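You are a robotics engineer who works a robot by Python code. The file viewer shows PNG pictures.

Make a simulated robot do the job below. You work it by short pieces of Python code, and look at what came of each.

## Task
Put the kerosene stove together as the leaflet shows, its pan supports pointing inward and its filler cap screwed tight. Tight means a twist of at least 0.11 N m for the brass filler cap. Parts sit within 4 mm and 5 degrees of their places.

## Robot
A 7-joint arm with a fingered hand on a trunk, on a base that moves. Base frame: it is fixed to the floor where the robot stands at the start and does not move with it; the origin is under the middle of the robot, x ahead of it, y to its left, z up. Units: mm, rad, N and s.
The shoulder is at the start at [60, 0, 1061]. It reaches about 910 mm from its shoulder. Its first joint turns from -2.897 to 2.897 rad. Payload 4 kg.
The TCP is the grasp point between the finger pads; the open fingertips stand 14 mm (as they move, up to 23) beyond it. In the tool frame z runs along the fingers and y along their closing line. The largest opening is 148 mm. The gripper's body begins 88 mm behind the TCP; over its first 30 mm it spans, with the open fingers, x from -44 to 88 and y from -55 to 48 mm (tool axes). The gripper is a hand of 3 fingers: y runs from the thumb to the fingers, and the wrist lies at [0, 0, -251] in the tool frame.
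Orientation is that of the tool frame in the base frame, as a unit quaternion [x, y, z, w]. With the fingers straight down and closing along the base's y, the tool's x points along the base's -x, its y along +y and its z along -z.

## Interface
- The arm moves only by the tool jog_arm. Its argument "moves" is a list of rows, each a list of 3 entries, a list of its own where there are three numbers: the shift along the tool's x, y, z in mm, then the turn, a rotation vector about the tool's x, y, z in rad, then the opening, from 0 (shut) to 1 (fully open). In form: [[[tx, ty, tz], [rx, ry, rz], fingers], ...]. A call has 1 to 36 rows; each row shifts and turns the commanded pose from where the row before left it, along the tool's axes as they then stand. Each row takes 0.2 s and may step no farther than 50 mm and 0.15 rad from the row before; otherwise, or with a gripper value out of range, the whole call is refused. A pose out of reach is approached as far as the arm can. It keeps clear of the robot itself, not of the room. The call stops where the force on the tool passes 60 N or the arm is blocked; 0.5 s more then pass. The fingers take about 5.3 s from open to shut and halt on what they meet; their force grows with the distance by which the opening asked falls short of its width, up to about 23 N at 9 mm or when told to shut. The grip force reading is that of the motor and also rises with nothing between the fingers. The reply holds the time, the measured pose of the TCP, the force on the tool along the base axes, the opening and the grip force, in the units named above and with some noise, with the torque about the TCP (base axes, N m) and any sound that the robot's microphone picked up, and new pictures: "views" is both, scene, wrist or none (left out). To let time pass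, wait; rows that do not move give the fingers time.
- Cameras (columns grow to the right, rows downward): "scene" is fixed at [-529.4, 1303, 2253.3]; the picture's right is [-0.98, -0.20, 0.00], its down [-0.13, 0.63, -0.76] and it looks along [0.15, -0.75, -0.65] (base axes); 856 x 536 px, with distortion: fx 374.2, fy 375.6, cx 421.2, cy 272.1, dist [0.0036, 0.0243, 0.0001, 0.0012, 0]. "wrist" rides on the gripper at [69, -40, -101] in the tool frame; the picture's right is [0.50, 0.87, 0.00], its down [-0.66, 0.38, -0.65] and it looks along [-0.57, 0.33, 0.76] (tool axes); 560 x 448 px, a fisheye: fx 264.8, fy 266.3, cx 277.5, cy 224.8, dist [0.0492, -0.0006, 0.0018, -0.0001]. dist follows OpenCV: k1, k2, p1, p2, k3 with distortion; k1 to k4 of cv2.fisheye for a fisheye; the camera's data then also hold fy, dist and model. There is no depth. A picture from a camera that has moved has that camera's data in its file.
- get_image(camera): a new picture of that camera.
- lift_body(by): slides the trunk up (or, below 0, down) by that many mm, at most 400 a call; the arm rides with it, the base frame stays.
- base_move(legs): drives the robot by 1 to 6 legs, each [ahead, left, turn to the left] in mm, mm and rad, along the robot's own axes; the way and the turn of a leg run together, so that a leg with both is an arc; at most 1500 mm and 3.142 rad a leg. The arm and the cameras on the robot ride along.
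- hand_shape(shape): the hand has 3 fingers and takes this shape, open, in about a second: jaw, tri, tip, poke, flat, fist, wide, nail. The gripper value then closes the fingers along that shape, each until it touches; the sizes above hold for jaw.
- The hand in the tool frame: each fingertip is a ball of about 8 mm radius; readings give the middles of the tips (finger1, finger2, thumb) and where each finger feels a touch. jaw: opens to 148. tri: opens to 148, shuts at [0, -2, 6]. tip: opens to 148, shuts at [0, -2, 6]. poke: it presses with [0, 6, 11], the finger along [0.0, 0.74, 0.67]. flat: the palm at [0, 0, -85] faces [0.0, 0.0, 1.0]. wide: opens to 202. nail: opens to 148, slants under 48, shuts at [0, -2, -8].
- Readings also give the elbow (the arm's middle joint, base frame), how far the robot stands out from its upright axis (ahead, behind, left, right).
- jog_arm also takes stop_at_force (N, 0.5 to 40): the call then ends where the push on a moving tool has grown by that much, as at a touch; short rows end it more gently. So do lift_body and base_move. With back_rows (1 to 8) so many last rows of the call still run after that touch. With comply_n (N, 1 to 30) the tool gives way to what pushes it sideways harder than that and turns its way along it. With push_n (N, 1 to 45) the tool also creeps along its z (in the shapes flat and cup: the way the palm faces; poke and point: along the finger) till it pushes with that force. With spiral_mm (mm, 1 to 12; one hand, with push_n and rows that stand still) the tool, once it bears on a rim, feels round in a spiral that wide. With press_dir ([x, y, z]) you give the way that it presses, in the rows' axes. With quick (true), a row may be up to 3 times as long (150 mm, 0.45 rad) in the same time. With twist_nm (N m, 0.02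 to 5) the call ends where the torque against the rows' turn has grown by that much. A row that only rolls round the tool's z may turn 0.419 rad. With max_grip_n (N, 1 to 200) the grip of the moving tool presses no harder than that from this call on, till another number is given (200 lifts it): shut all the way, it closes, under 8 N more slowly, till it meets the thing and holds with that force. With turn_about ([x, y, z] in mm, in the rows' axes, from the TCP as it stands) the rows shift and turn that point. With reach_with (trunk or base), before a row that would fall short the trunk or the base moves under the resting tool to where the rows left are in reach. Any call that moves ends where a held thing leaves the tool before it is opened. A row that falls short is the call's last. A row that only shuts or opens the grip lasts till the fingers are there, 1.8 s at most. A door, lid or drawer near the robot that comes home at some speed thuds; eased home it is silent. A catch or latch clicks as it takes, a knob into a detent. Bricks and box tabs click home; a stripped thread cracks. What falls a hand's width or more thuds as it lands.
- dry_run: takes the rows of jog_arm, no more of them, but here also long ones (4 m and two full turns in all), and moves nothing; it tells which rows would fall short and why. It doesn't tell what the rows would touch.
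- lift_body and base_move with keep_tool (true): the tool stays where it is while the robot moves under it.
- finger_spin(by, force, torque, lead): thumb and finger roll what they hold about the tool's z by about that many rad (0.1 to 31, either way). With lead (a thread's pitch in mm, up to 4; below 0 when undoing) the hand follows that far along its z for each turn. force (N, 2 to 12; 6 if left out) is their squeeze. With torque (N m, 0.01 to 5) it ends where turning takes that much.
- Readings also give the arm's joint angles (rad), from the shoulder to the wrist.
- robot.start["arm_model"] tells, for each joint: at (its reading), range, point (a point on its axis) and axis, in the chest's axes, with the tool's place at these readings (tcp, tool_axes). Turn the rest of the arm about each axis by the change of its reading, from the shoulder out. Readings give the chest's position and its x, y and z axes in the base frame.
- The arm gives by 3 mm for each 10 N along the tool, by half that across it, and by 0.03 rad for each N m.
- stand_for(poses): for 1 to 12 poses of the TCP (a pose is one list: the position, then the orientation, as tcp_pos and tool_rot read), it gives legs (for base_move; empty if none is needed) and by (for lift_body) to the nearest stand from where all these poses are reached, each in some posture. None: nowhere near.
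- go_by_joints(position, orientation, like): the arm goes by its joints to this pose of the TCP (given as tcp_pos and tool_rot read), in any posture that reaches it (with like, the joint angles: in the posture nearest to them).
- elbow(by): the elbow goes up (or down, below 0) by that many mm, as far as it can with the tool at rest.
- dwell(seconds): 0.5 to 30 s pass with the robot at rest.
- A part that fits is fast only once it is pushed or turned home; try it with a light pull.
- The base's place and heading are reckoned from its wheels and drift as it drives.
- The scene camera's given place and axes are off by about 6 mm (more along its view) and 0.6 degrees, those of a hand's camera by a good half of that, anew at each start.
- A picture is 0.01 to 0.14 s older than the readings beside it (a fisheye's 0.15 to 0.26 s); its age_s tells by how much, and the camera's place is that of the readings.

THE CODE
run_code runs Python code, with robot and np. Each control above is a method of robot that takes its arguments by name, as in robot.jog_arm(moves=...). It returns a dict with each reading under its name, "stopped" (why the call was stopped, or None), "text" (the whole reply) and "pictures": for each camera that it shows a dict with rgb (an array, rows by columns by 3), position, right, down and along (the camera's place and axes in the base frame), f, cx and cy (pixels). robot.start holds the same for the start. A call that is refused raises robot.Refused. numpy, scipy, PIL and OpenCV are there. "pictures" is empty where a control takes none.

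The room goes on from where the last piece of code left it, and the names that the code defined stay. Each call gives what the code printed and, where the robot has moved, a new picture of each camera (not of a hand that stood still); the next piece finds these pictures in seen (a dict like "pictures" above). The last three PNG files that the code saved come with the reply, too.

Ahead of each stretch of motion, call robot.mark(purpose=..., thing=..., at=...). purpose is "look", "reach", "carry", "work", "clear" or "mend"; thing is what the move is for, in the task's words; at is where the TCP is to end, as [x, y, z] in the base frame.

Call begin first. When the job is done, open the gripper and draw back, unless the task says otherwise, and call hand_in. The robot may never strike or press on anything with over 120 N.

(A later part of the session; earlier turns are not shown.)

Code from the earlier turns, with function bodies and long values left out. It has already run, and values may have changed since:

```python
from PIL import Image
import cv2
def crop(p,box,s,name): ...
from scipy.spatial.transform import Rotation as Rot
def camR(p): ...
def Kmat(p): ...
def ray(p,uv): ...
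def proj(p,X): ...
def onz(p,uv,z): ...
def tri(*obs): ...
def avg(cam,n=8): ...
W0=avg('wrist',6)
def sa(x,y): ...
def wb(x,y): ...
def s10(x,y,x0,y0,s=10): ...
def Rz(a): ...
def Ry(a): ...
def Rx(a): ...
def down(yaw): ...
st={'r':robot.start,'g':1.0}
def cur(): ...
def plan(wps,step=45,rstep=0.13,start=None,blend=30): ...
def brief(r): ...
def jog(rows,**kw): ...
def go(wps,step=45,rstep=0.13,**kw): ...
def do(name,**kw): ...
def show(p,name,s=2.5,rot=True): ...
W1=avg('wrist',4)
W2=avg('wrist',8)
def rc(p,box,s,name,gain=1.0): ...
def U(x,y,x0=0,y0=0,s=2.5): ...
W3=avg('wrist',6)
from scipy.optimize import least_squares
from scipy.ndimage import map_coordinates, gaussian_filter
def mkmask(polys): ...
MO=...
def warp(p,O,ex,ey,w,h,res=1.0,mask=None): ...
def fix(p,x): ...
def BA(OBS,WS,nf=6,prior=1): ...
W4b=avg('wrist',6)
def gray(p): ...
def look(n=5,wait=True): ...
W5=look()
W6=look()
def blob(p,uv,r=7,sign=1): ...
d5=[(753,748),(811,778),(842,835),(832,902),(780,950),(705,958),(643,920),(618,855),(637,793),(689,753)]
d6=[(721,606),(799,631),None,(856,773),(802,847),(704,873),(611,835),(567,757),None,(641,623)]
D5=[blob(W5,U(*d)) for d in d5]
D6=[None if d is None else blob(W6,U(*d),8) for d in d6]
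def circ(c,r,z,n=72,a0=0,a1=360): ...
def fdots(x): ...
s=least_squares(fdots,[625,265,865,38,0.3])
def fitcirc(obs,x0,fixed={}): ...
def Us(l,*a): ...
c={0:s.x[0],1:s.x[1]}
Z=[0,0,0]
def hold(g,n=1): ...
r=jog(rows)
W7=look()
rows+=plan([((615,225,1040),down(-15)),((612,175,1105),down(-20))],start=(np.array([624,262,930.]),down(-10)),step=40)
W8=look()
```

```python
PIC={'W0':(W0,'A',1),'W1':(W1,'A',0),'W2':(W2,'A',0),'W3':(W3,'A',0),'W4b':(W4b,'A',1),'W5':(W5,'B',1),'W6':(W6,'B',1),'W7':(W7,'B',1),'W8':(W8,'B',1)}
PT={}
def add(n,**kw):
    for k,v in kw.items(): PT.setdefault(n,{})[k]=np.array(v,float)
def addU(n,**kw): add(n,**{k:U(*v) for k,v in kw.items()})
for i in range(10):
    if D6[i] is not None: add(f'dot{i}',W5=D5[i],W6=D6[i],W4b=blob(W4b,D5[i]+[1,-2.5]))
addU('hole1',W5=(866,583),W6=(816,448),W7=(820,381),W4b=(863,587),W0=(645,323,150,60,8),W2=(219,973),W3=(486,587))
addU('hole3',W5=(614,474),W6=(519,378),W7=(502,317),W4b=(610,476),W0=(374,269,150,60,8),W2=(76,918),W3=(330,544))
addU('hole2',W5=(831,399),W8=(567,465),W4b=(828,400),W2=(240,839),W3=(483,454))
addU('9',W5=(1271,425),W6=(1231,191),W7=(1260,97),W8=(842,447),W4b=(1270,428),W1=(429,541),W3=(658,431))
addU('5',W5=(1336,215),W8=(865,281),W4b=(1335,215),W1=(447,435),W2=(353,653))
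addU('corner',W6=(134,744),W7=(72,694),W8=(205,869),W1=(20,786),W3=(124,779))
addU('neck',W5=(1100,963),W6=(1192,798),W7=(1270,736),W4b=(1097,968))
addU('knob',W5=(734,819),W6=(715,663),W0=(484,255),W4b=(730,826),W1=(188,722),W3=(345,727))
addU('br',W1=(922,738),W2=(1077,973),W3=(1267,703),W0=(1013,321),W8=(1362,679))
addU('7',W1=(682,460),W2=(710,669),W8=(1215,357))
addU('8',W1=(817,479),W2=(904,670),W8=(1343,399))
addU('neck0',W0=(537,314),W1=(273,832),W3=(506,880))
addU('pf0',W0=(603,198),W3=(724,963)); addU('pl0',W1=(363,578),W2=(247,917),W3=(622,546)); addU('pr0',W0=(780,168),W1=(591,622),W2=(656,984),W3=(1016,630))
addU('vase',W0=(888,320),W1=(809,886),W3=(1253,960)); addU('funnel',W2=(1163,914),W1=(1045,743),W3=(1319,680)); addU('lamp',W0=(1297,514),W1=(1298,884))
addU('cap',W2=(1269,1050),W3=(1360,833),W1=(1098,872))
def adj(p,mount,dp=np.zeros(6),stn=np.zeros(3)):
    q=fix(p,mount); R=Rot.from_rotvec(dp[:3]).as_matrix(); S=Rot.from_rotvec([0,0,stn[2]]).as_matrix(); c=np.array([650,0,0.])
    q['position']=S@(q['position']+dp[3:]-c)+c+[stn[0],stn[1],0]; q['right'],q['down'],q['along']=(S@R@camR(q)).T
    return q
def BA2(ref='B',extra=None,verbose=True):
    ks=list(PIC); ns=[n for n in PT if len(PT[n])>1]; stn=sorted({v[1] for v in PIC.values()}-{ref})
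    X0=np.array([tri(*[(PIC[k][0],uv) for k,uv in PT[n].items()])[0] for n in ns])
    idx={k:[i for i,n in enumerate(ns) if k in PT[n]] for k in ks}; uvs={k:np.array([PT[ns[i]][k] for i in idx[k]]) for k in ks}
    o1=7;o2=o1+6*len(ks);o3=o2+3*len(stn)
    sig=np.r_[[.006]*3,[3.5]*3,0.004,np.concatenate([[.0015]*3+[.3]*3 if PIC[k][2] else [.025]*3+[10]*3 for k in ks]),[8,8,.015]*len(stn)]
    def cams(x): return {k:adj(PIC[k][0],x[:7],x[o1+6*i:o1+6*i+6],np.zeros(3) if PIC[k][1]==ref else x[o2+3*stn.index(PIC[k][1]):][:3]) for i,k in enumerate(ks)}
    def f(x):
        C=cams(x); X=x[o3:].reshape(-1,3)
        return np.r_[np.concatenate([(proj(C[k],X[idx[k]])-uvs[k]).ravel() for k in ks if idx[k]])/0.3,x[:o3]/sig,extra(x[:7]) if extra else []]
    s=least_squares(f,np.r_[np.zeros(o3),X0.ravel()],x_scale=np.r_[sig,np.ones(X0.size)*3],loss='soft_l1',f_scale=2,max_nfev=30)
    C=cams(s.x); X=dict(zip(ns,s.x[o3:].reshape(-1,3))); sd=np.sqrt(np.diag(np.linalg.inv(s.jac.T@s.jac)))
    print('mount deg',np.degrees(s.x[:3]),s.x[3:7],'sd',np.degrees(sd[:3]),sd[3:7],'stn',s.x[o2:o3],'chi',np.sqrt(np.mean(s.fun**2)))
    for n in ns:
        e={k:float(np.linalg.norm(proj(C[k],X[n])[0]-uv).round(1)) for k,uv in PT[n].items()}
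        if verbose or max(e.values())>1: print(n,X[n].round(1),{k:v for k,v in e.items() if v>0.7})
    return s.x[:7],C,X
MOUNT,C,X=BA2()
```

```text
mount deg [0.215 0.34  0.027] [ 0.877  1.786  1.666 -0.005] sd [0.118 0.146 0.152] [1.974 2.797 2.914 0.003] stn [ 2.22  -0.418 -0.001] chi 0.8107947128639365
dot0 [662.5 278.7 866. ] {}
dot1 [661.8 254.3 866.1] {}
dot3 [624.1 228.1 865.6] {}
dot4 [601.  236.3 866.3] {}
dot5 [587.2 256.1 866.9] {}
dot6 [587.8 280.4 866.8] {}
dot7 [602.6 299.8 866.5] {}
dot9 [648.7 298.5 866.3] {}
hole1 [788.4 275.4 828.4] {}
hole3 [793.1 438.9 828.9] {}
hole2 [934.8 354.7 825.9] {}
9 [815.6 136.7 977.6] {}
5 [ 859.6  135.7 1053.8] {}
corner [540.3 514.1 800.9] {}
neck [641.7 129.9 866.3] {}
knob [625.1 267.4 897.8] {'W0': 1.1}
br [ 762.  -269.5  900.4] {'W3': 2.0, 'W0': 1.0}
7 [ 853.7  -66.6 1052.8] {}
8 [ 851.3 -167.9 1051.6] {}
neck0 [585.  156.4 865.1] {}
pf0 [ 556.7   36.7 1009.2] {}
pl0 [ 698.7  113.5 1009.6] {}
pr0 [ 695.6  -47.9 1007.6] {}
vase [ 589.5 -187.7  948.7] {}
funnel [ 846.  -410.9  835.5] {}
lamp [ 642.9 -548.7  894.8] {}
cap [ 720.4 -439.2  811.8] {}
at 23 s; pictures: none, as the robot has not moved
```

```python
def snap(p,x,arcs=((0,360),),pol=0,rng=3,step=3,mask=None,thr=2.0):
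    """edge points near the circle x=(cx,cy,z,r); pol +1: brighter outside"""
    a=np.radians(np.concatenate([np.arange(a0,a1,step) for a0,a1 in arcs])); e=np.c_[np.cos(a),np.sin(a),0*a]; c=np.array(x[:3],float)
    uv=proj(p,c+x[3]*e); t=proj(p,c+x[3]*e+np.c_[-e[:,1],e[:,0],0*a]*.2)-uv; o=proj(p,c+(x[3]+.2)*e)-uv
    n=np.c_[t[:,1],-t[:,0]]; n/=np.linalg.norm(n,axis=1)[:,None]; n*=np.sign((n*o).sum(1))[:,None]
    return snapn(p,uv,n,pol,rng,mask,thr)
def snapn(p,uv,n,pol=0,rng=3,mask=None,thr=2.0):
    im=[gaussian_filter(p['rgb'][...,k].astype(float),0.6) for k in range(3)]; s=np.arange(-rng-.5,rng+.51,.1); out=[]
    for u,m in zip(uv,n):
        if not(3<u[0]<556 and 3<u[1]<444) or np.hypot(u[0]-277.5,u[1]-224.8)>303: continue
        if mask is not None and not mask[int(u[1]),int(u[0])]: continue
        q=u+s[:,None]*m; v=np.array([map_coordinates(i,[q[:,1],q[:,0]],order=1) for i in im]); d=v[:,10:]-v[:,:-10]
        g=np.sqrt((d**2).mean(0)) if pol==0 else pol*d.mean(0); g=gaussian_filter(g,3,mode='nearest'); k=g.argmax()
        if 0<k<len(g)-1 and g[k]>thr: out.append(u+s[k+5]*m)
    return np.array(out).reshape(-1,2)
def over(p,name,curves=(),pts=(),box=(0,0,560,448),s=2.5,gain=1.3):
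    a=np.clip(255*(p['rgb'][::-1,::-1]/255.)**(1/gain),0,255).astype(np.uint8)
    im=Image.fromarray(a).crop(box); im=np.array(im.resize((int(im.width*s),int(im.height*s)),Image.BICUBIC))
    T=lambda uv:(np.c_[559-uv[:,0]-box[0],447-uv[:,1]-box[1]]+.5)*s-.5
    for X in curves:
        for q in T(proj(p,X)): cv2.circle(im,tuple((q*16).round().astype(int).tolist()),20,(255,255,0),-1,cv2.LINE_AA,4)
    for uv in pts:
        for q in T(np.array(uv).reshape(-1,2)): cv2.circle(im,tuple((q*16).round().astype(int).tolist()),20,(255,0,255),-1,cv2.LINE_AA,4)
    Image.fromarray(im).save(name)
def intool(p):
    q=fix(p,MOUNT); t,R=p['tcp']; q['position']=R.T@(q['position']-t); q['right'],q['down'],q['along']=(R.T@camR(q)).T; return q
d8={1:(803,537),2:(886,689),3:(823,780),4:(699,817),5:(579,774),8:(617,534)}
D8={i:blob(W8,U(*v),9) for i,v in d8.items() if i!=1}; T8=intool(W8)
def fh(x):
    R=Rot.from_rotvec([x[3],x[4],0]).as_matrix(); a=x[5]+np.arange(10)*np.pi/5; P=np.c_[39.5*np.cos(a),39.5*np.sin(a),0*a]@R.T+x[:3]
    return np.r_[np.concatenate([proj(T8,P[i])[0]-d for i,d in D8.items()]),proj(T8,x[:3]+R@[0,0,-31.5])[0]-U(701,538)]
s=min((least_squares(fh,[0,0,23,0,0,a0]) for a0 in range(6)),key=lambda s:s.cost); print(s.x,np.degrees(s.x[3:5]),s.fun.round(1))
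c0=np.mean([X['pf0'],X['pl0'],X['pr0']],0); print(c0,[(np.linalg.norm((X[k]-c0)[:2]),np.degrees(np.arctan2(*(X[k]-c0)[1::-1]))) for k in('pf0','pl0','pr0','neck0')])
h,e=fitcirc([(C['W3'],Us([(670,835),(855,835),(765,748),(765,922)])),(C['W1'],Us([(397,830),(538,815),(480,768),(455,878)]))],[650,35,850,48]); print(h,e)
h,e=fitcirc([(C[k],snap(C[k],h,pol=1,mask=MO)) for k in('W0','W1','W3')],h); print('hole',h,e)
o,e=fitcirc([(C['W3'],snap(C['W3'],[h[0],h[1],h[2],109],mask=MO,rng=5))],[h[0],h[1],h[2],110],{2:h[2]}); print('outer',o,e)
print('posts now',onz(C['W8'],Us([(1163,874),(1283,595)]),1009))
h8,e=fitcirc([(C['W8'],Us([(1098,795),(1035,864),(1040,716),(1080,845),(1083,750)]))],h,{2:h[2],3:h[3]}); print(h8,e)
pts=snap(C['W8'],h8,arcs=[(180,350)],pol=1); h8,e=fitcirc([(C['W8'],pts)],h8,{2:h[2],3:h[3]}); print(h8,e)
over(C['W8'],'a.png',[circ(h8,h[3],h[2]),circ(h8,o[3],h[2],120)],[pts],(340,220,560,410),6)
```

```text
[-1.036  2.843 18.813  0.037  0.015  3.278] [2.139 0.836] [-0.   0.1  0.1  0.  -0.  -0.1  0.   0.  -0.  -0.  -0.1 -0. ]
[ 650.333   34.115 1008.827] [(np.float64(93.69342864359821), np.float64(178.4079609251441)), (np.float64(93.00587666912227), np.float64(58.654363420435494)), (np.float64(93.69899270728226), np.float64(-61.10518556507971)), (np.float64(138.66654856885108), np.float64(118.08968954067743))]
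[649.97  34.53 859.33  49.5 ] 0.12
hole [649.47  34.86 860.03  49.63] 0.24
outer [647.32  35.04 860.03 102.87] 1.38
posts now [[ 595.66    22.096 1009.   ]
 [ 725.213  -80.265 1009.   ]]
[690.3    4.56 860.03  49.63] 0.64
[690.99   4.54 860.03  49.63] 0.13
at 23 s; pictures: a.png
```

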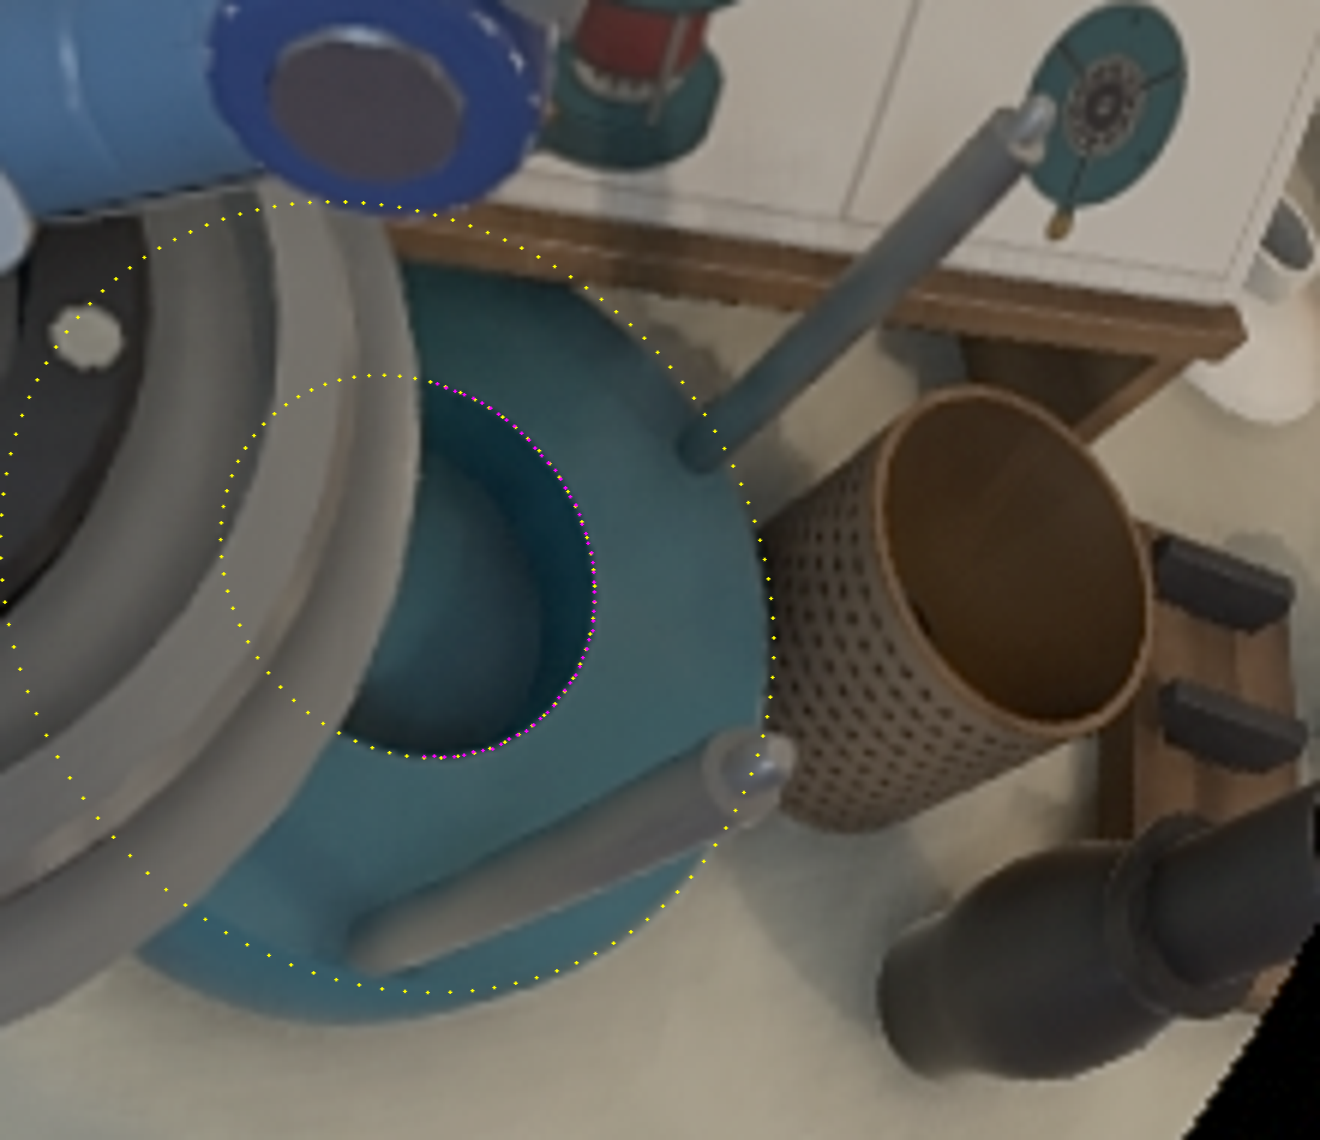

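```python
def tiles(items,name,s=6,w=80,h=70,cols=3,gain=1.5):
    im=Image.new('RGB',(cols*w*s,int(np.ceil(len(items)/cols))*h*s))
    for k,(p,x0,y0) in enumerate(items):
        a=np.clip(255*(p['rgb'][::-1,::-1]/255.)**(1/gain),0,255).astype(np.uint8)
        im.paste(Image.fromarray(a).crop((x0,y0,x0+w,y0+h)).resize((w*s,h*s),Image.BICUBIC),((k%cols)*w*s,(k//cols)*h*s))
    im.save(name)
    def back(x,y):
        k=int(x//(w*s))+cols*int(y//(h*s)); return U(x%(w*s),y%(h*s),items[k][1],items[k][2],s)
    return back
B=tiles([(W0,360,95),(W1,320,270),(W2,380,370),(W3,450,255),(W8,480,245),(W7,450,105),(W0,235,65),(W1,140,235),(W2,105,360)],'a.png')
```

```text
at 23 s; pictures: a.png
```

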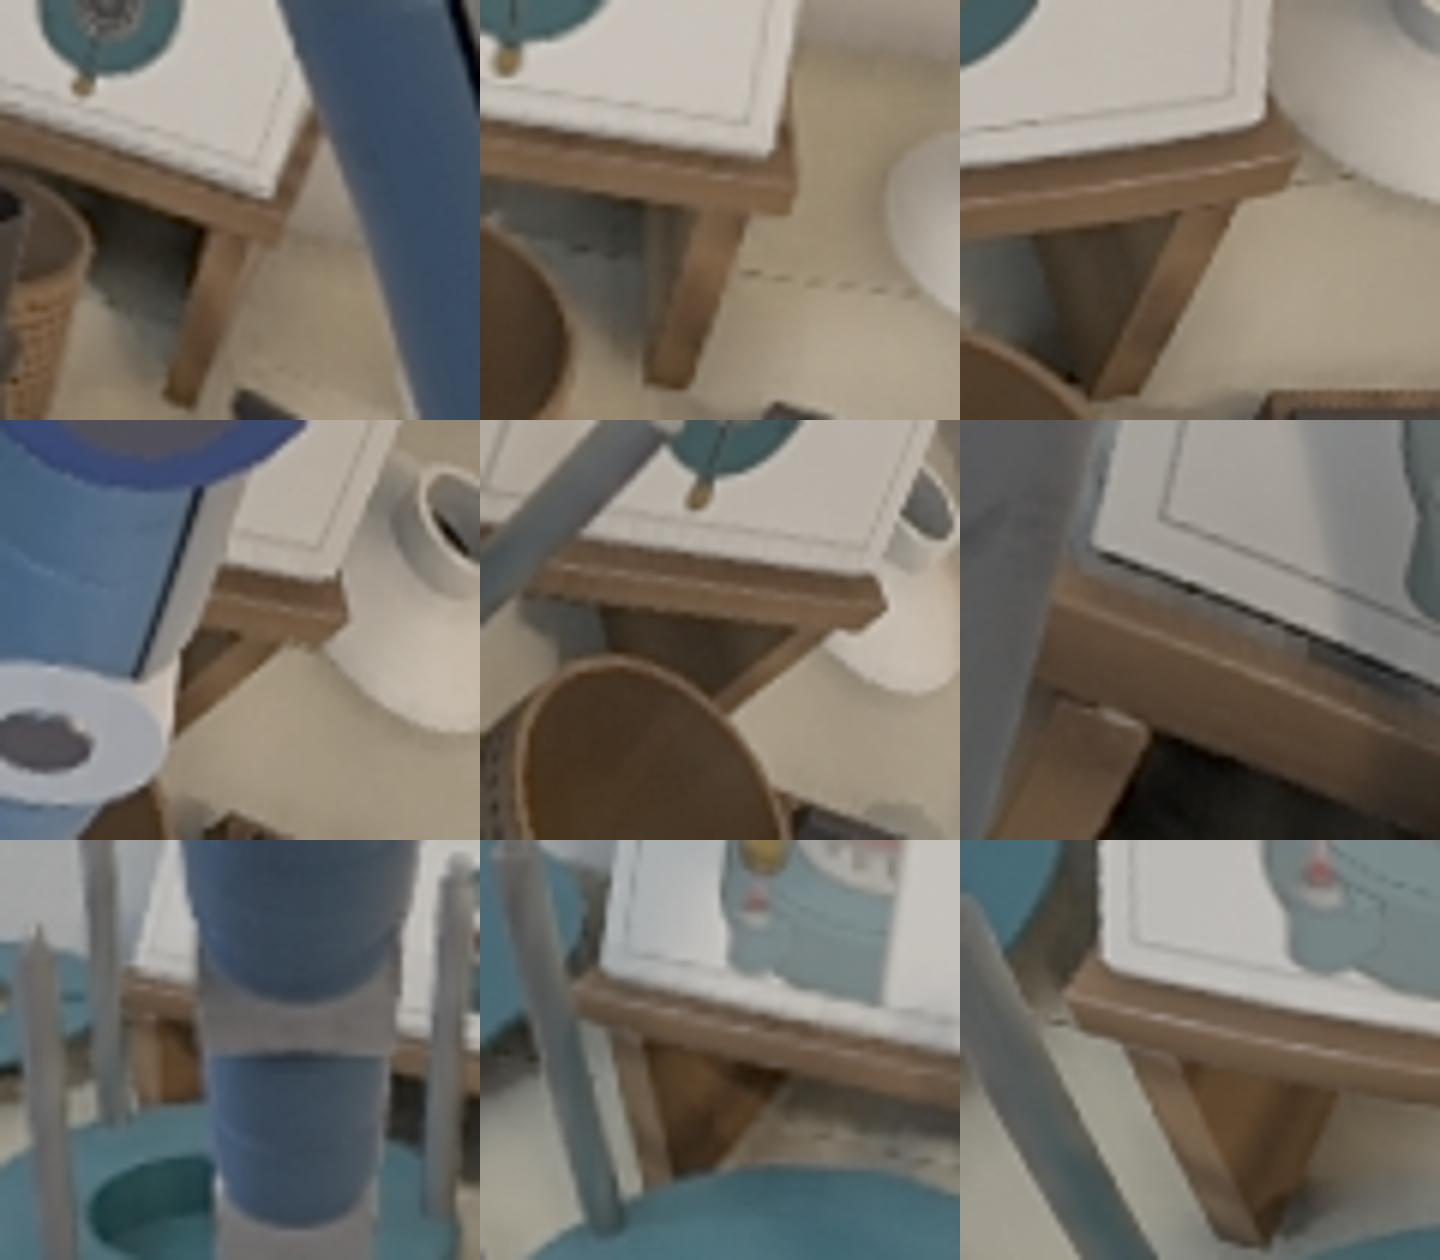

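```python
del PT['br']
add('ledgeR',W0=B(284,210),W1=B(797,177),W2=B(1300,152),W3=B(348,612),W8=B(887,601))
add('ledgeL',W0=B(123,985),W1=B(572,990),W2=B(1066,990))
add('frameR',W0=B(261,166),W1=B(750,126),W2=B(1236,96),W3=B(318,548),W8=B(853,548))
add('frameL',W7=B(1160,515),W1=B(622,958),W2=B(1131,942))
add('footR',W0=B(193,406),W1=B(688,389))
MOUNT,C,X=BA2(verbose=False)
for k in('ledgeR','ledgeL','frameR','frameL','footR','corner','neck'): print(k,X[k])
print(onz(C['W8'],[U(420,225,340,220,6),U(800,270,340,220,6),U(1200,322,340,220,6)],X['ledgeR'][2]))
print(onz(C['W7'],[B(1070,595),B(1430,730)],X['ledgeL'][2]))
print('posts now',onz(C['W8'],[U(768,772,340,220,6),U(1042,105,340,220,6)],X['pf0'][2]),X['pf0'])
h,e=fitcirc([(C[k],snap(C[k],h,pol=1,mask=MO)) for k in('W0','W1','W3')],h); print(h); h8,e=fitcirc([(C['W8'],pts)],h8,{2:h[2],3:h[3]}); print(h8,e)
```

```text
mount deg [0.296 0.345 0.126] [ 0.091  1.08   1.079 -0.005] sd [0.116 0.147 0.151] [1.939 2.734 2.857 0.002] stn [ 2.495 -0.35  -0.001] chi 0.7924595043457219
ledgeL [769.7 164.3 892.2] {'W0': 1.8}
frameL [774.9 142.7 909.5] {'W1': 1.1}
ledgeR [ 752.559 -275.983  898.894]
ledgeL [769.715 164.304 892.229]
frameR [ 765.595 -261.749  906.652]
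frameL [774.905 142.672 909.457]
footR [ 752.478 -265.158  798.443]
corner [539.48  513.482 800.764]
neck [640.853 128.522 865.856]
[[ 758.834   11.136  898.894]
 [ 758.315 -100.913  898.894]
 [ 754.458 -255.025  898.894]]
[[777.742 149.341 892.229]
 [778.285  82.909 892.229]]
posts now [[ 595.305   17.881 1008.672]
 [ 725.017  -83.055 1008.672]] [ 556.393   35.342 1008.672]
[649.26  33.5  859.53  49.68]
[689.59   3.04 859.53  49.68] 0.13
at 23 s; pictures: none, as the robot has not moved
```

```python
bc=np.mean([X[f'dot{i}'] for i in(0,5,1,6,4,9)],0); print(bc,X['knob'])
fl=[bc[0],bc[1],856,72.5]
for _ in range(2):
    ob=[(C[k],snap(C[k],fl,arcs=a,rng=2)) for k,a in(('W5',[(130,330)]),('W6',[(130,270)]),('W3',[(180,330)]))]
    fl,e=fitcirc(ob,fl); print(fl,e)
over(C['W0'],'a.png',[circ(bc,fl[3],fl[2]),circ(bc,57,820),circ(bc,47,800)],box=(160,90,230,150),s=16,gain=1.8)
over(C['W1'],'b.png',[circ(bc,fl[3],fl[2]),circ(bc,57,820),circ(bc,47,800)],box=(45,275,125,355),s=14,gain=1.8)
over(C['W1'],'c.png',[circ(h,h[3],h[2]),circ(h,h[3],h[2]-30)],box=(130,280,250,400),s=8,gain=1.8)
```

```text
[624.131 266.254 865.978] [624.527 266.255 897.293]
[624.42 266.57 855.35  72.89] 0.38
[624.42 266.59 855.33  72.91] 0.38
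at 23 s; pictures: a.png, b.png, c.png
```

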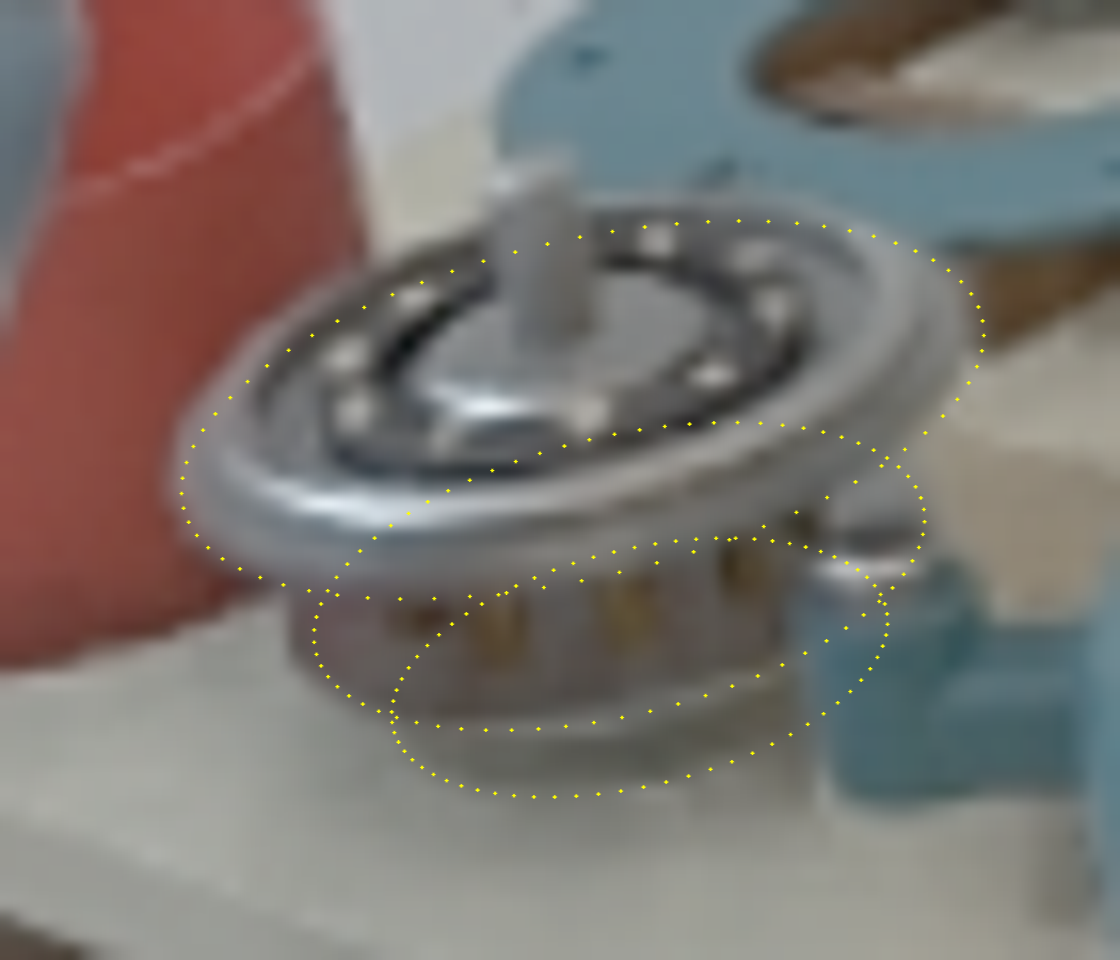

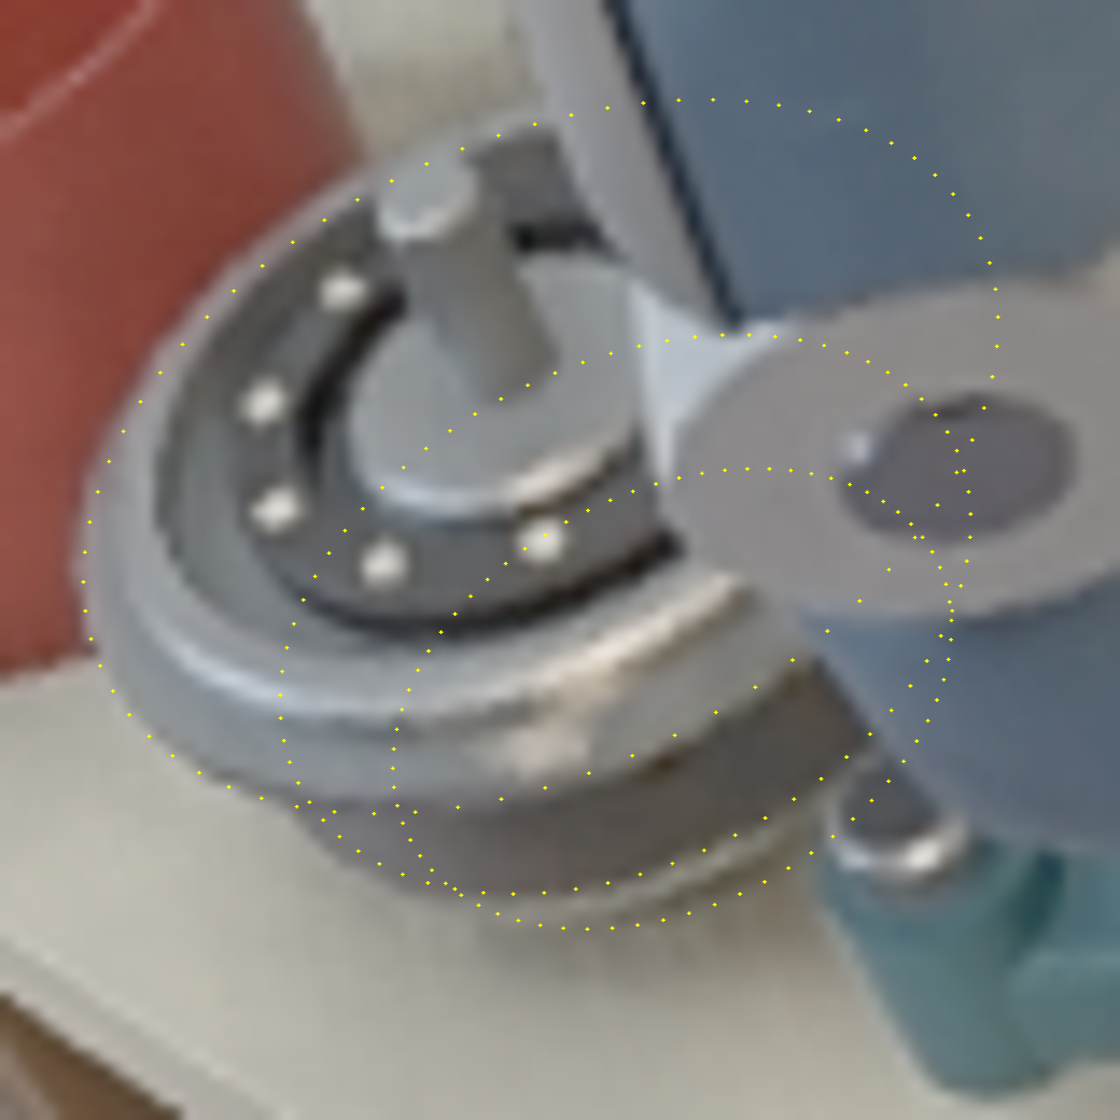

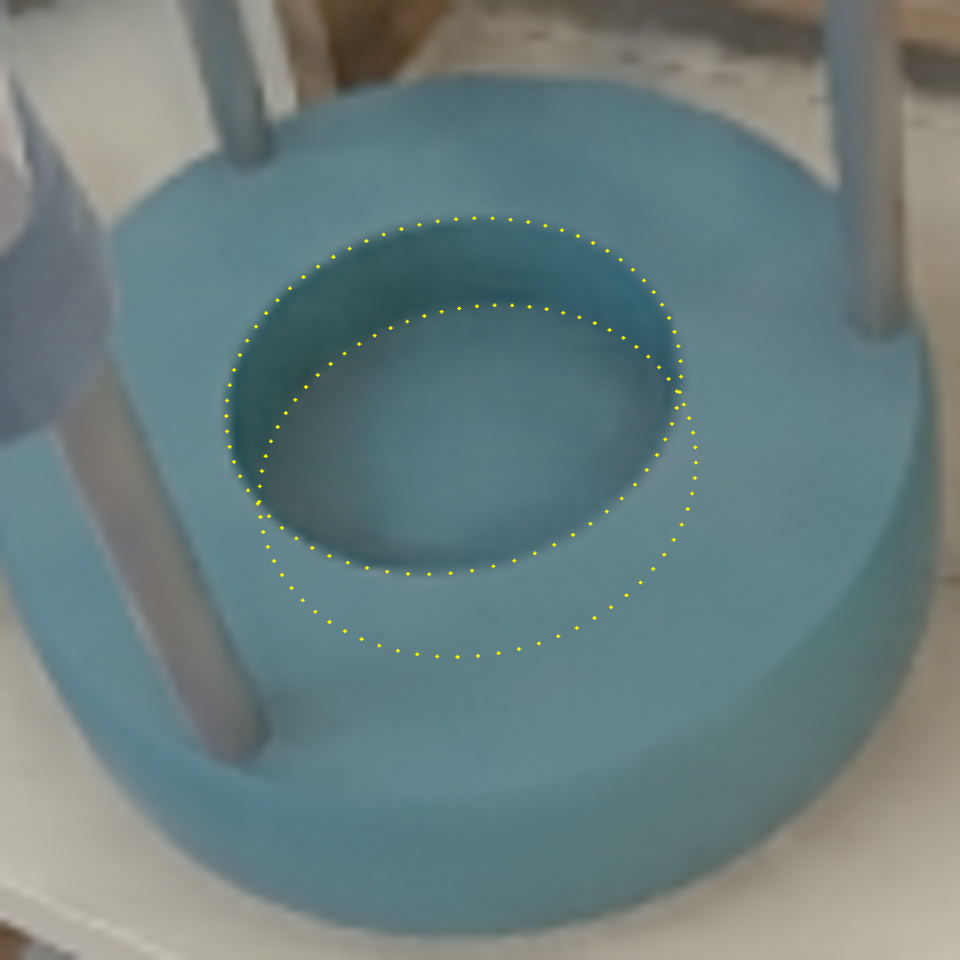

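```python
for k,v in(('W5',(734,819)),('W6',(715,663))): pass
kn=[bc[0],bc[1],897,8]
ob=[(C[k],snap(C[k],kn,arcs=[(-60,100)],rng=2,step=8)) for k in('W5','W6')]
kn,e=fitcirc(ob,kn,{0:bc[0],1:bc[1]}); print('knob',kn,e)
rd=np.mean([np.linalg.norm((X[f'dot{i}']-bc)[:2]) for i in(0,1,3,4,5,6,7,9)]); print(rd)
def moved(p,x,piv):
    """camera in the frame of a body shifted by x[:3], tilted by x[3:6] about piv"""
    q=dict(p); R=Rot.from_rotvec(x[3:6]).as_matrix(); q['position']=R.T@(p['position']-piv-x[:3])+piv; q['right'],q['down'],q['along']=(R.T@camR(p)).T; return q
dots=np.array([[bc[0]+rd*np.cos(a),bc[1]+rd*np.sin(a),bc[2]] for a in 0.29-np.arange(10)*np.pi/5])
def burnerpose(W,d):
    p=dict(C['W7']); p['rgb']=W['rgb']; D={i:blob(W,U(*v),9) for i,v in d.items()}; x=np.zeros(6); piv=np.array([bc[0],bc[1],882.])
    for it in range(3):
        q=moved(p,x,piv); E=[(fl,snap(q,fl,arcs=[(120,280)],rng=2,step=6)),(kn,snap(q,kn,arcs=[(-70,110)],rng=3,step=12))]
        def f(x):
            q=moved(p,x,piv); out=[(proj(q,dots[i])[0]-u)*2 for i,u in D.items()]
            for c,uv in E:
                Y=onz(q,uv,c[2]); out.append((np.hypot(Y[:,0]-bc[0],Y[:,1]-bc[1])-c[3])/np.linalg.norm(Y-q['position'],axis=1)*265)
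            return np.concatenate(out)
        s=least_squares(f,x,loss='soft_l1',f_scale=.4,x_scale=[1,1,1,.02,.02,.02]); x=s.x
    print(x[:3],np.degrees(x[3:]),np.sqrt(np.mean(s.fun**2))); return x
x7=burnerpose(W7,{2:(887,693),3:(824,783),4:(699,818),5:(580,774),8:(619,531)})
x8=burnerpose(W8,{2:(886,689),3:(823,780),4:(699,817),5:(579,774),8:(617,534)})
```

```text
knob [624.13 266.25 899.31   7.07] 0.69
39.33657019967485
[ 0.327 -0.175  0.174] [  0.229   0.852 -34.472] 0.8689613835455773
[0.404 0.475 0.333] [ -1.09    0.881 -34.199] 0.7321829977880872
at 23 s; pictures: none, as the robot has not moved
```

```python
Rb=Rz(8)@Rx(0.9)@Ry(-1.0)@down(-10)
go([((650,85,1120),None),((688.5,2.5,1112),Rb),((688.5,2.5,1045),Rb)],step=35)
W9=look(); brief(st['r']); show(W9,'a.png')
```

```text
t 25.4 pos [690.5, 4.4, 1044.1] yaw/ry/rx [-1.83 -0.82  1.13] F [0.5, -0.1, -2.2] T [-0.02, -0.02, -0.02] gap 12.2 grip 23.4 stop None
   q [-0.489, 0.351, -0.021, 1.55, 0.021, 1.22, -1.072] tips [[11.1, 7.4, 5.9], [-11.7, 8.1, 4.8], [-0.8, -10.6, 3.8]] {'touch': [[6.7, 4.6, 5.2], [-8.7, 5.8, 4.6], [0.7, -5.9, 5.2]], "joints allow a turn about the tool's z of": [4.887, -2.094]}
t 25.9 pos [690.1, 3.0, 1043.4] yaw/ry/rx [-1.94 -0.82  1.25] F [0.0, -0.4, -2.1] T [0.02, 0.0, -0.01] gap 12.2 grip 22.9 stop None
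   q [-0.49, 0.349, -0.019, 1.553, 0.019, 1.216, -1.07] tips [[11.1, 7.4, 5.9], [-11.7, 8.1, 4.8], [-0.8, -10.6, 3.8]] {'mean force': [-0.43, -0.02, -2.2], 'touch': [[7.3, 5.2, 4.5], [-7.7, 6.0, 5.6], [-0.4, -6.1, 4.8]]}
at 26 s; pictures: scene, wrist, a.png
```

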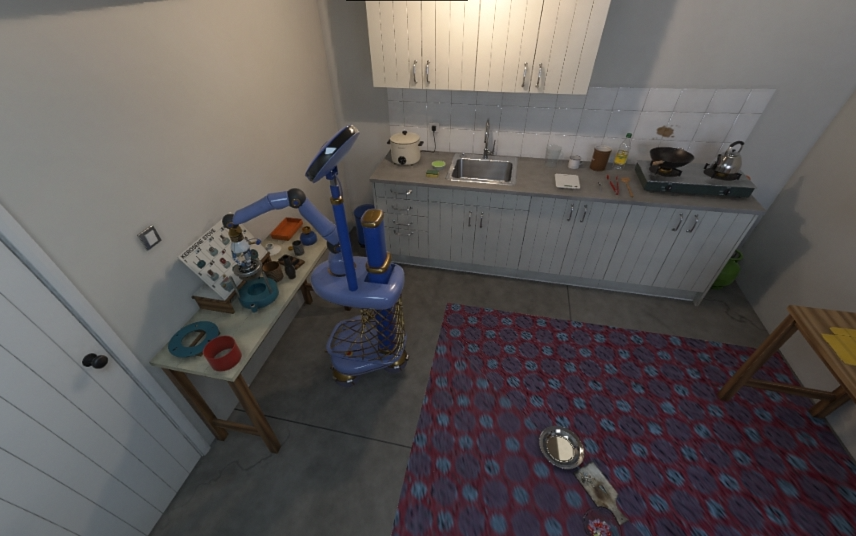

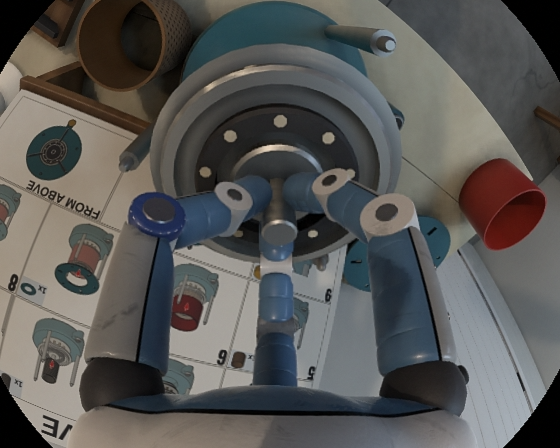

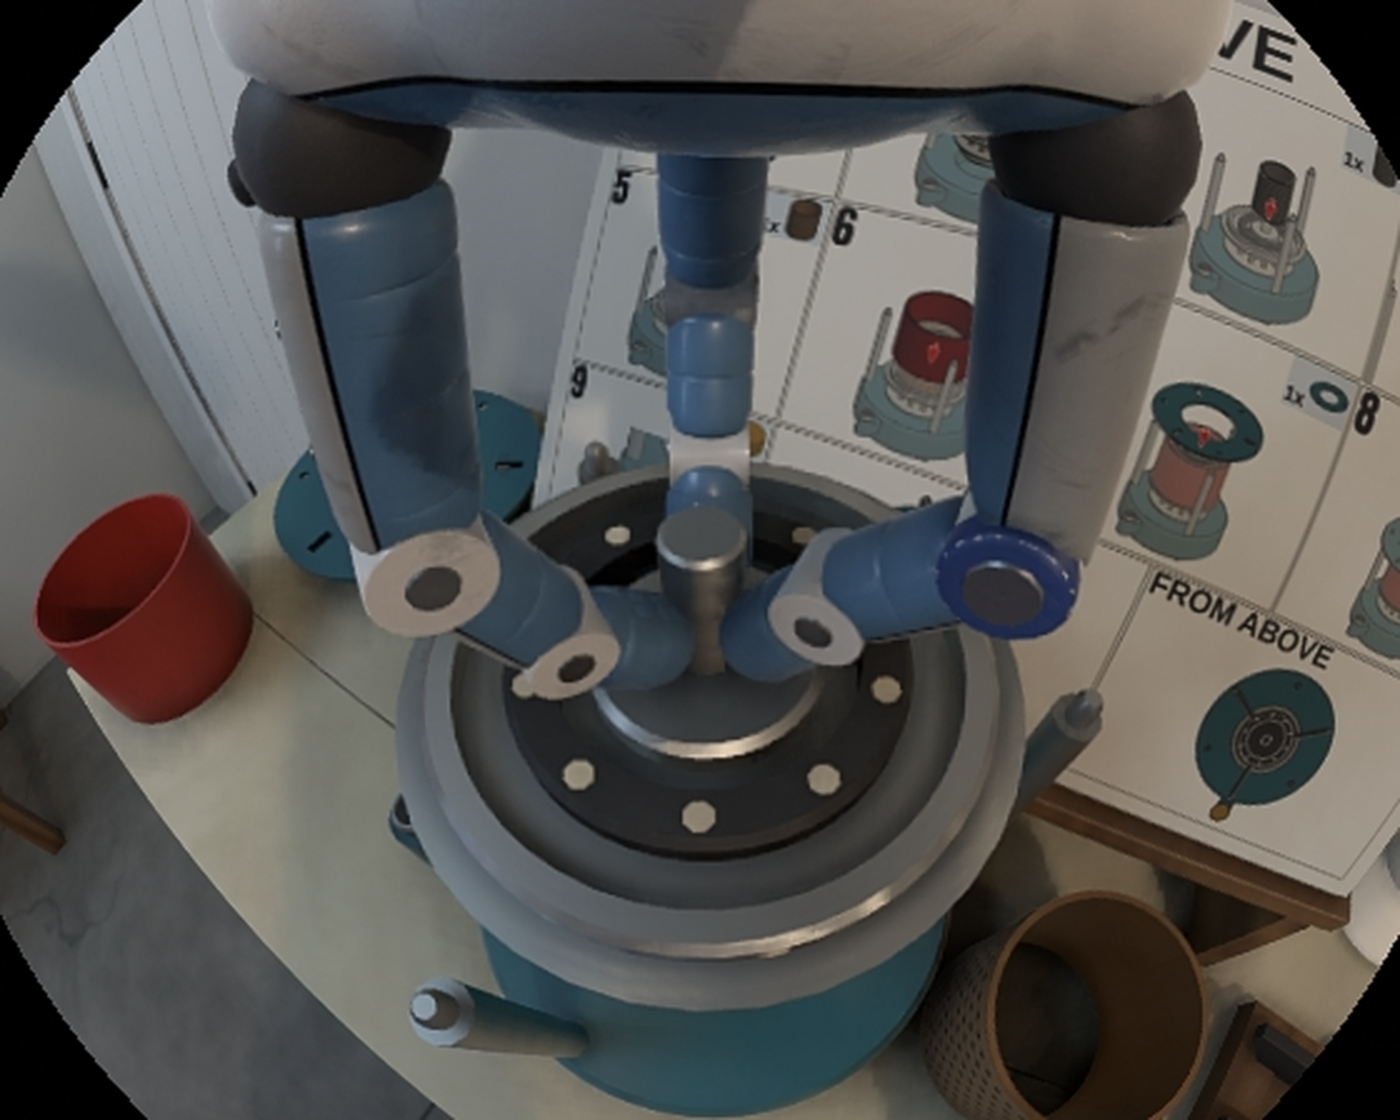

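```python
PIC['W9']=(W9,'B',1)
addU('5',W9=(621,187)); addU('9',W9=(579,381)); addU('8',W9=(1367,414)); addU('ledgeR',W9=(1349,909)); addU('hole2',W9=(481,405))
addU('pf',W9=(424,1005),W8=(768,772,340,220,6)); addU('pr',W9=(1093,698),W8=(1042,105,340,220,6))
MOUNT,C,X=BA2(verbose=False)
pl=onz(C['W9'],U(595,448),X['pf'][2]); print(X['pf'],X['pr'],pl,(X['pf']+X['pr']+pl)/3)
PP=onz(C['W9'],Us([(424,1005),(1093,698),(595,448)]),X['pf'][2]); print(PP,PP.mean(0),np.linalg.norm(PP-PP.mean(0),axis=1))
h,e=fitcirc([(C[k],snap(C[k],h,pol=1,mask=MO)) for k in('W0','W1','W3')],h); print(h); h8,e=fitcirc([(C['W8'],pts)],h8,{2:h[2],3:h[3]}); print(h8,e)
print(X['ledgeR'],X['corner'])
```

```text
mount deg [ 0.175  0.16  -0.115] [ 2.862  1.786  1.255 -0.006] sd [0.105 0.108 0.107] [1.68  2.731 2.832 0.002] stn [ 2.929 -0.221  0.001] chi 0.8781241689578233
ledgeL [770.1 166.9 893.9] {'W0': 1.9}
frameL [775.2 145.2 911.4] {'W1': 1.1}
[ 597.543   19.205 1008.143] [ 727.782  -83.031 1008.078] [ 749.543   79.536 1008.143] [ 691.623    5.237 1008.121]
[[ 597.687   19.263 1008.143]
 [ 727.519  -82.995 1008.143]
 [ 749.543   79.536 1008.143]] [ 691.583    5.268 1008.143] [94.933 95.298 94.208]
[650.82  35.78 860.46  49.79]
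[691.68   4.71 860.46  49.79] 0.12
[ 755.905 -274.109  901.234] [539.549 514.844 800.155]
at 26 s; pictures: none, as the robot has not moved
```

```python
q=C['W9']; f9=[691,5,1011,72.9]
for _ in range(2): f9,e=fitcirc([(q,snap(q,f9,arcs=[(125,295)],rng=4))],f9,{3:73}); 
print(f9,e)
D9=np.array([blob(W9,U(*v),9) for v in[(886,689),(823,780),(699,817),(579,774),(617,535)]])
print(fitcirc([(q,D9)],[691,5,1022,39.4],{3:39.4}))
print(onz(q,U(701,537),1054),cur()[0],cur()[0]+cur()[1]@[-0.6,2.2,5])
```

```text
[ 690.38    6.46 1016.17   73.  ] 0.67
(array([ 690.74,    6.97, 1023.36,   39.4 ]), 0.49)
[ 692.301    8.627 1054.   ] [ 690.1    3.  1043.4] [ 690.846    5.286 1038.459]
at 26 s; pictures: none, as the robot has not moved
```

```python
def relrows(d,step=40,g=None,rot=None):
    p,R=cur(); return plan([(p+np.array(d,float),None if rot is None else rot@R,g)],step=step)
def rel(d,step=40,g=None,rot=None,**kw): return jog(relrows(d,step,g,rot),**kw)
rel((0.8,-1.0,-86),30)
W10=look(); brief(st['r'])
```

```text
t 26.9 pos [693.2, 4.5, 957.1] yaw/ry/rx [-1.94 -0.82  1.13] F [-0.3, -0.5, -1.7] T [0.03, 0.0, -0.05] gap 12.2 grip 23.4 stop None
   q [-0.48, 0.44, -0.009, 1.695, 0.019, 0.984, -1.073] tips [[11.1, 7.4, 5.9], [-11.7, 8.1, 4.8], [-0.8, -10.6, 3.8]] {'touch': [[7.8, 5.5, 4.9], [-8.1, 5.9, 4.7], [0.2, -6.3, 5.5]], "joints allow a turn about the tool's z of": [4.887, -2.793]}
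t 27.4 pos [693.4, 4.5, 957.4] yaw/ry/rx [-1.94 -0.82  1.25] F [1.2, 0.7, -2.6] T [-0.02, 0.0, 0.01] gap 12.2 grip 23.3 stop None
   q [-0.48, 0.438, -0.009, 1.696, 0.019, 0.984, -1.073] tips [[11.1, 7.4, 5.9], [-11.7, 8.1, 4.8], [-0.8, -10.6, 3.8]] {'mean force': [0.05, 0.36, -2.3], 'touch': [[7.7, 4.5, 5.4], [-7.9, 6.2, 5.1], [0.1, -5.4, 4.9]]}
at 27 s; pictures: scene, wrist
```

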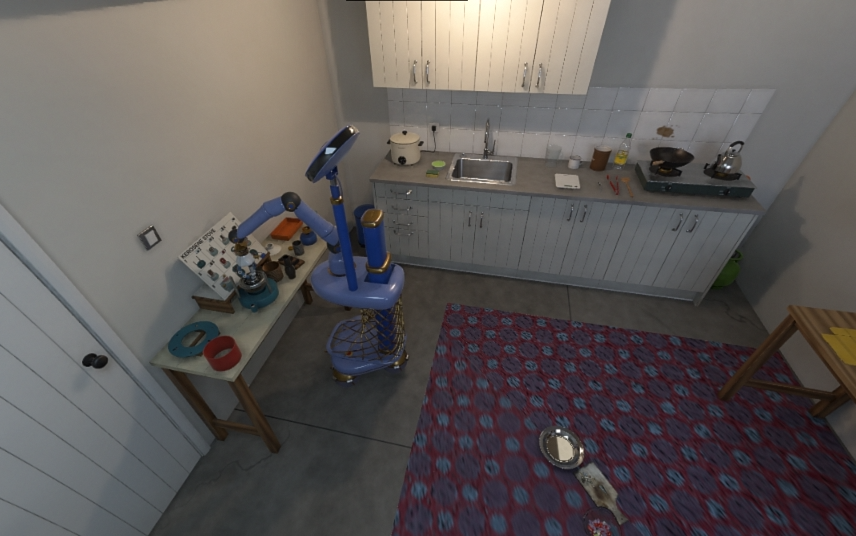

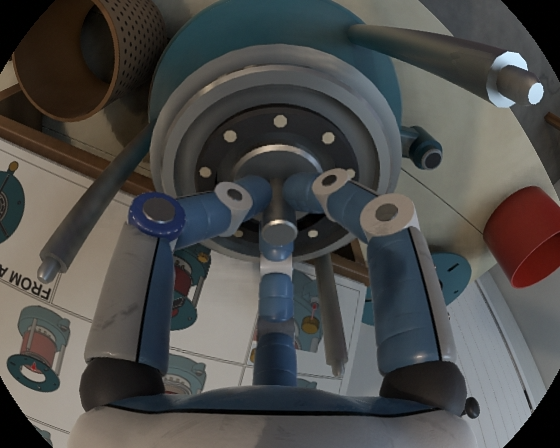

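```python
show(W10,'a.png')
PIC['W10']=(W10,'B',1)
add('pf',W10=blob(W10,(535.5,93),14)); 
B=tiles([(W10,480,150),(W10,190,50),(W10,100,260),(W9,400,250),(W9,200,150),(W9,140,370)],'b.png')
print(PT['pf'],proj(fix(W10,MOUNT),[X['pf'],X['pr'],pl,X['neck']]))
```

```text
{'W9': array([389.7,  45.3]), 'W8': array([91.417, 98.75 ]), 'W10': array([535.349,  92.961])} [[531.677  92.616]
 [ 42.579 277.953]
 [337.622 373.234]
 [428.041 159.993]]
at 27 s; pictures: a.png, b.png
```

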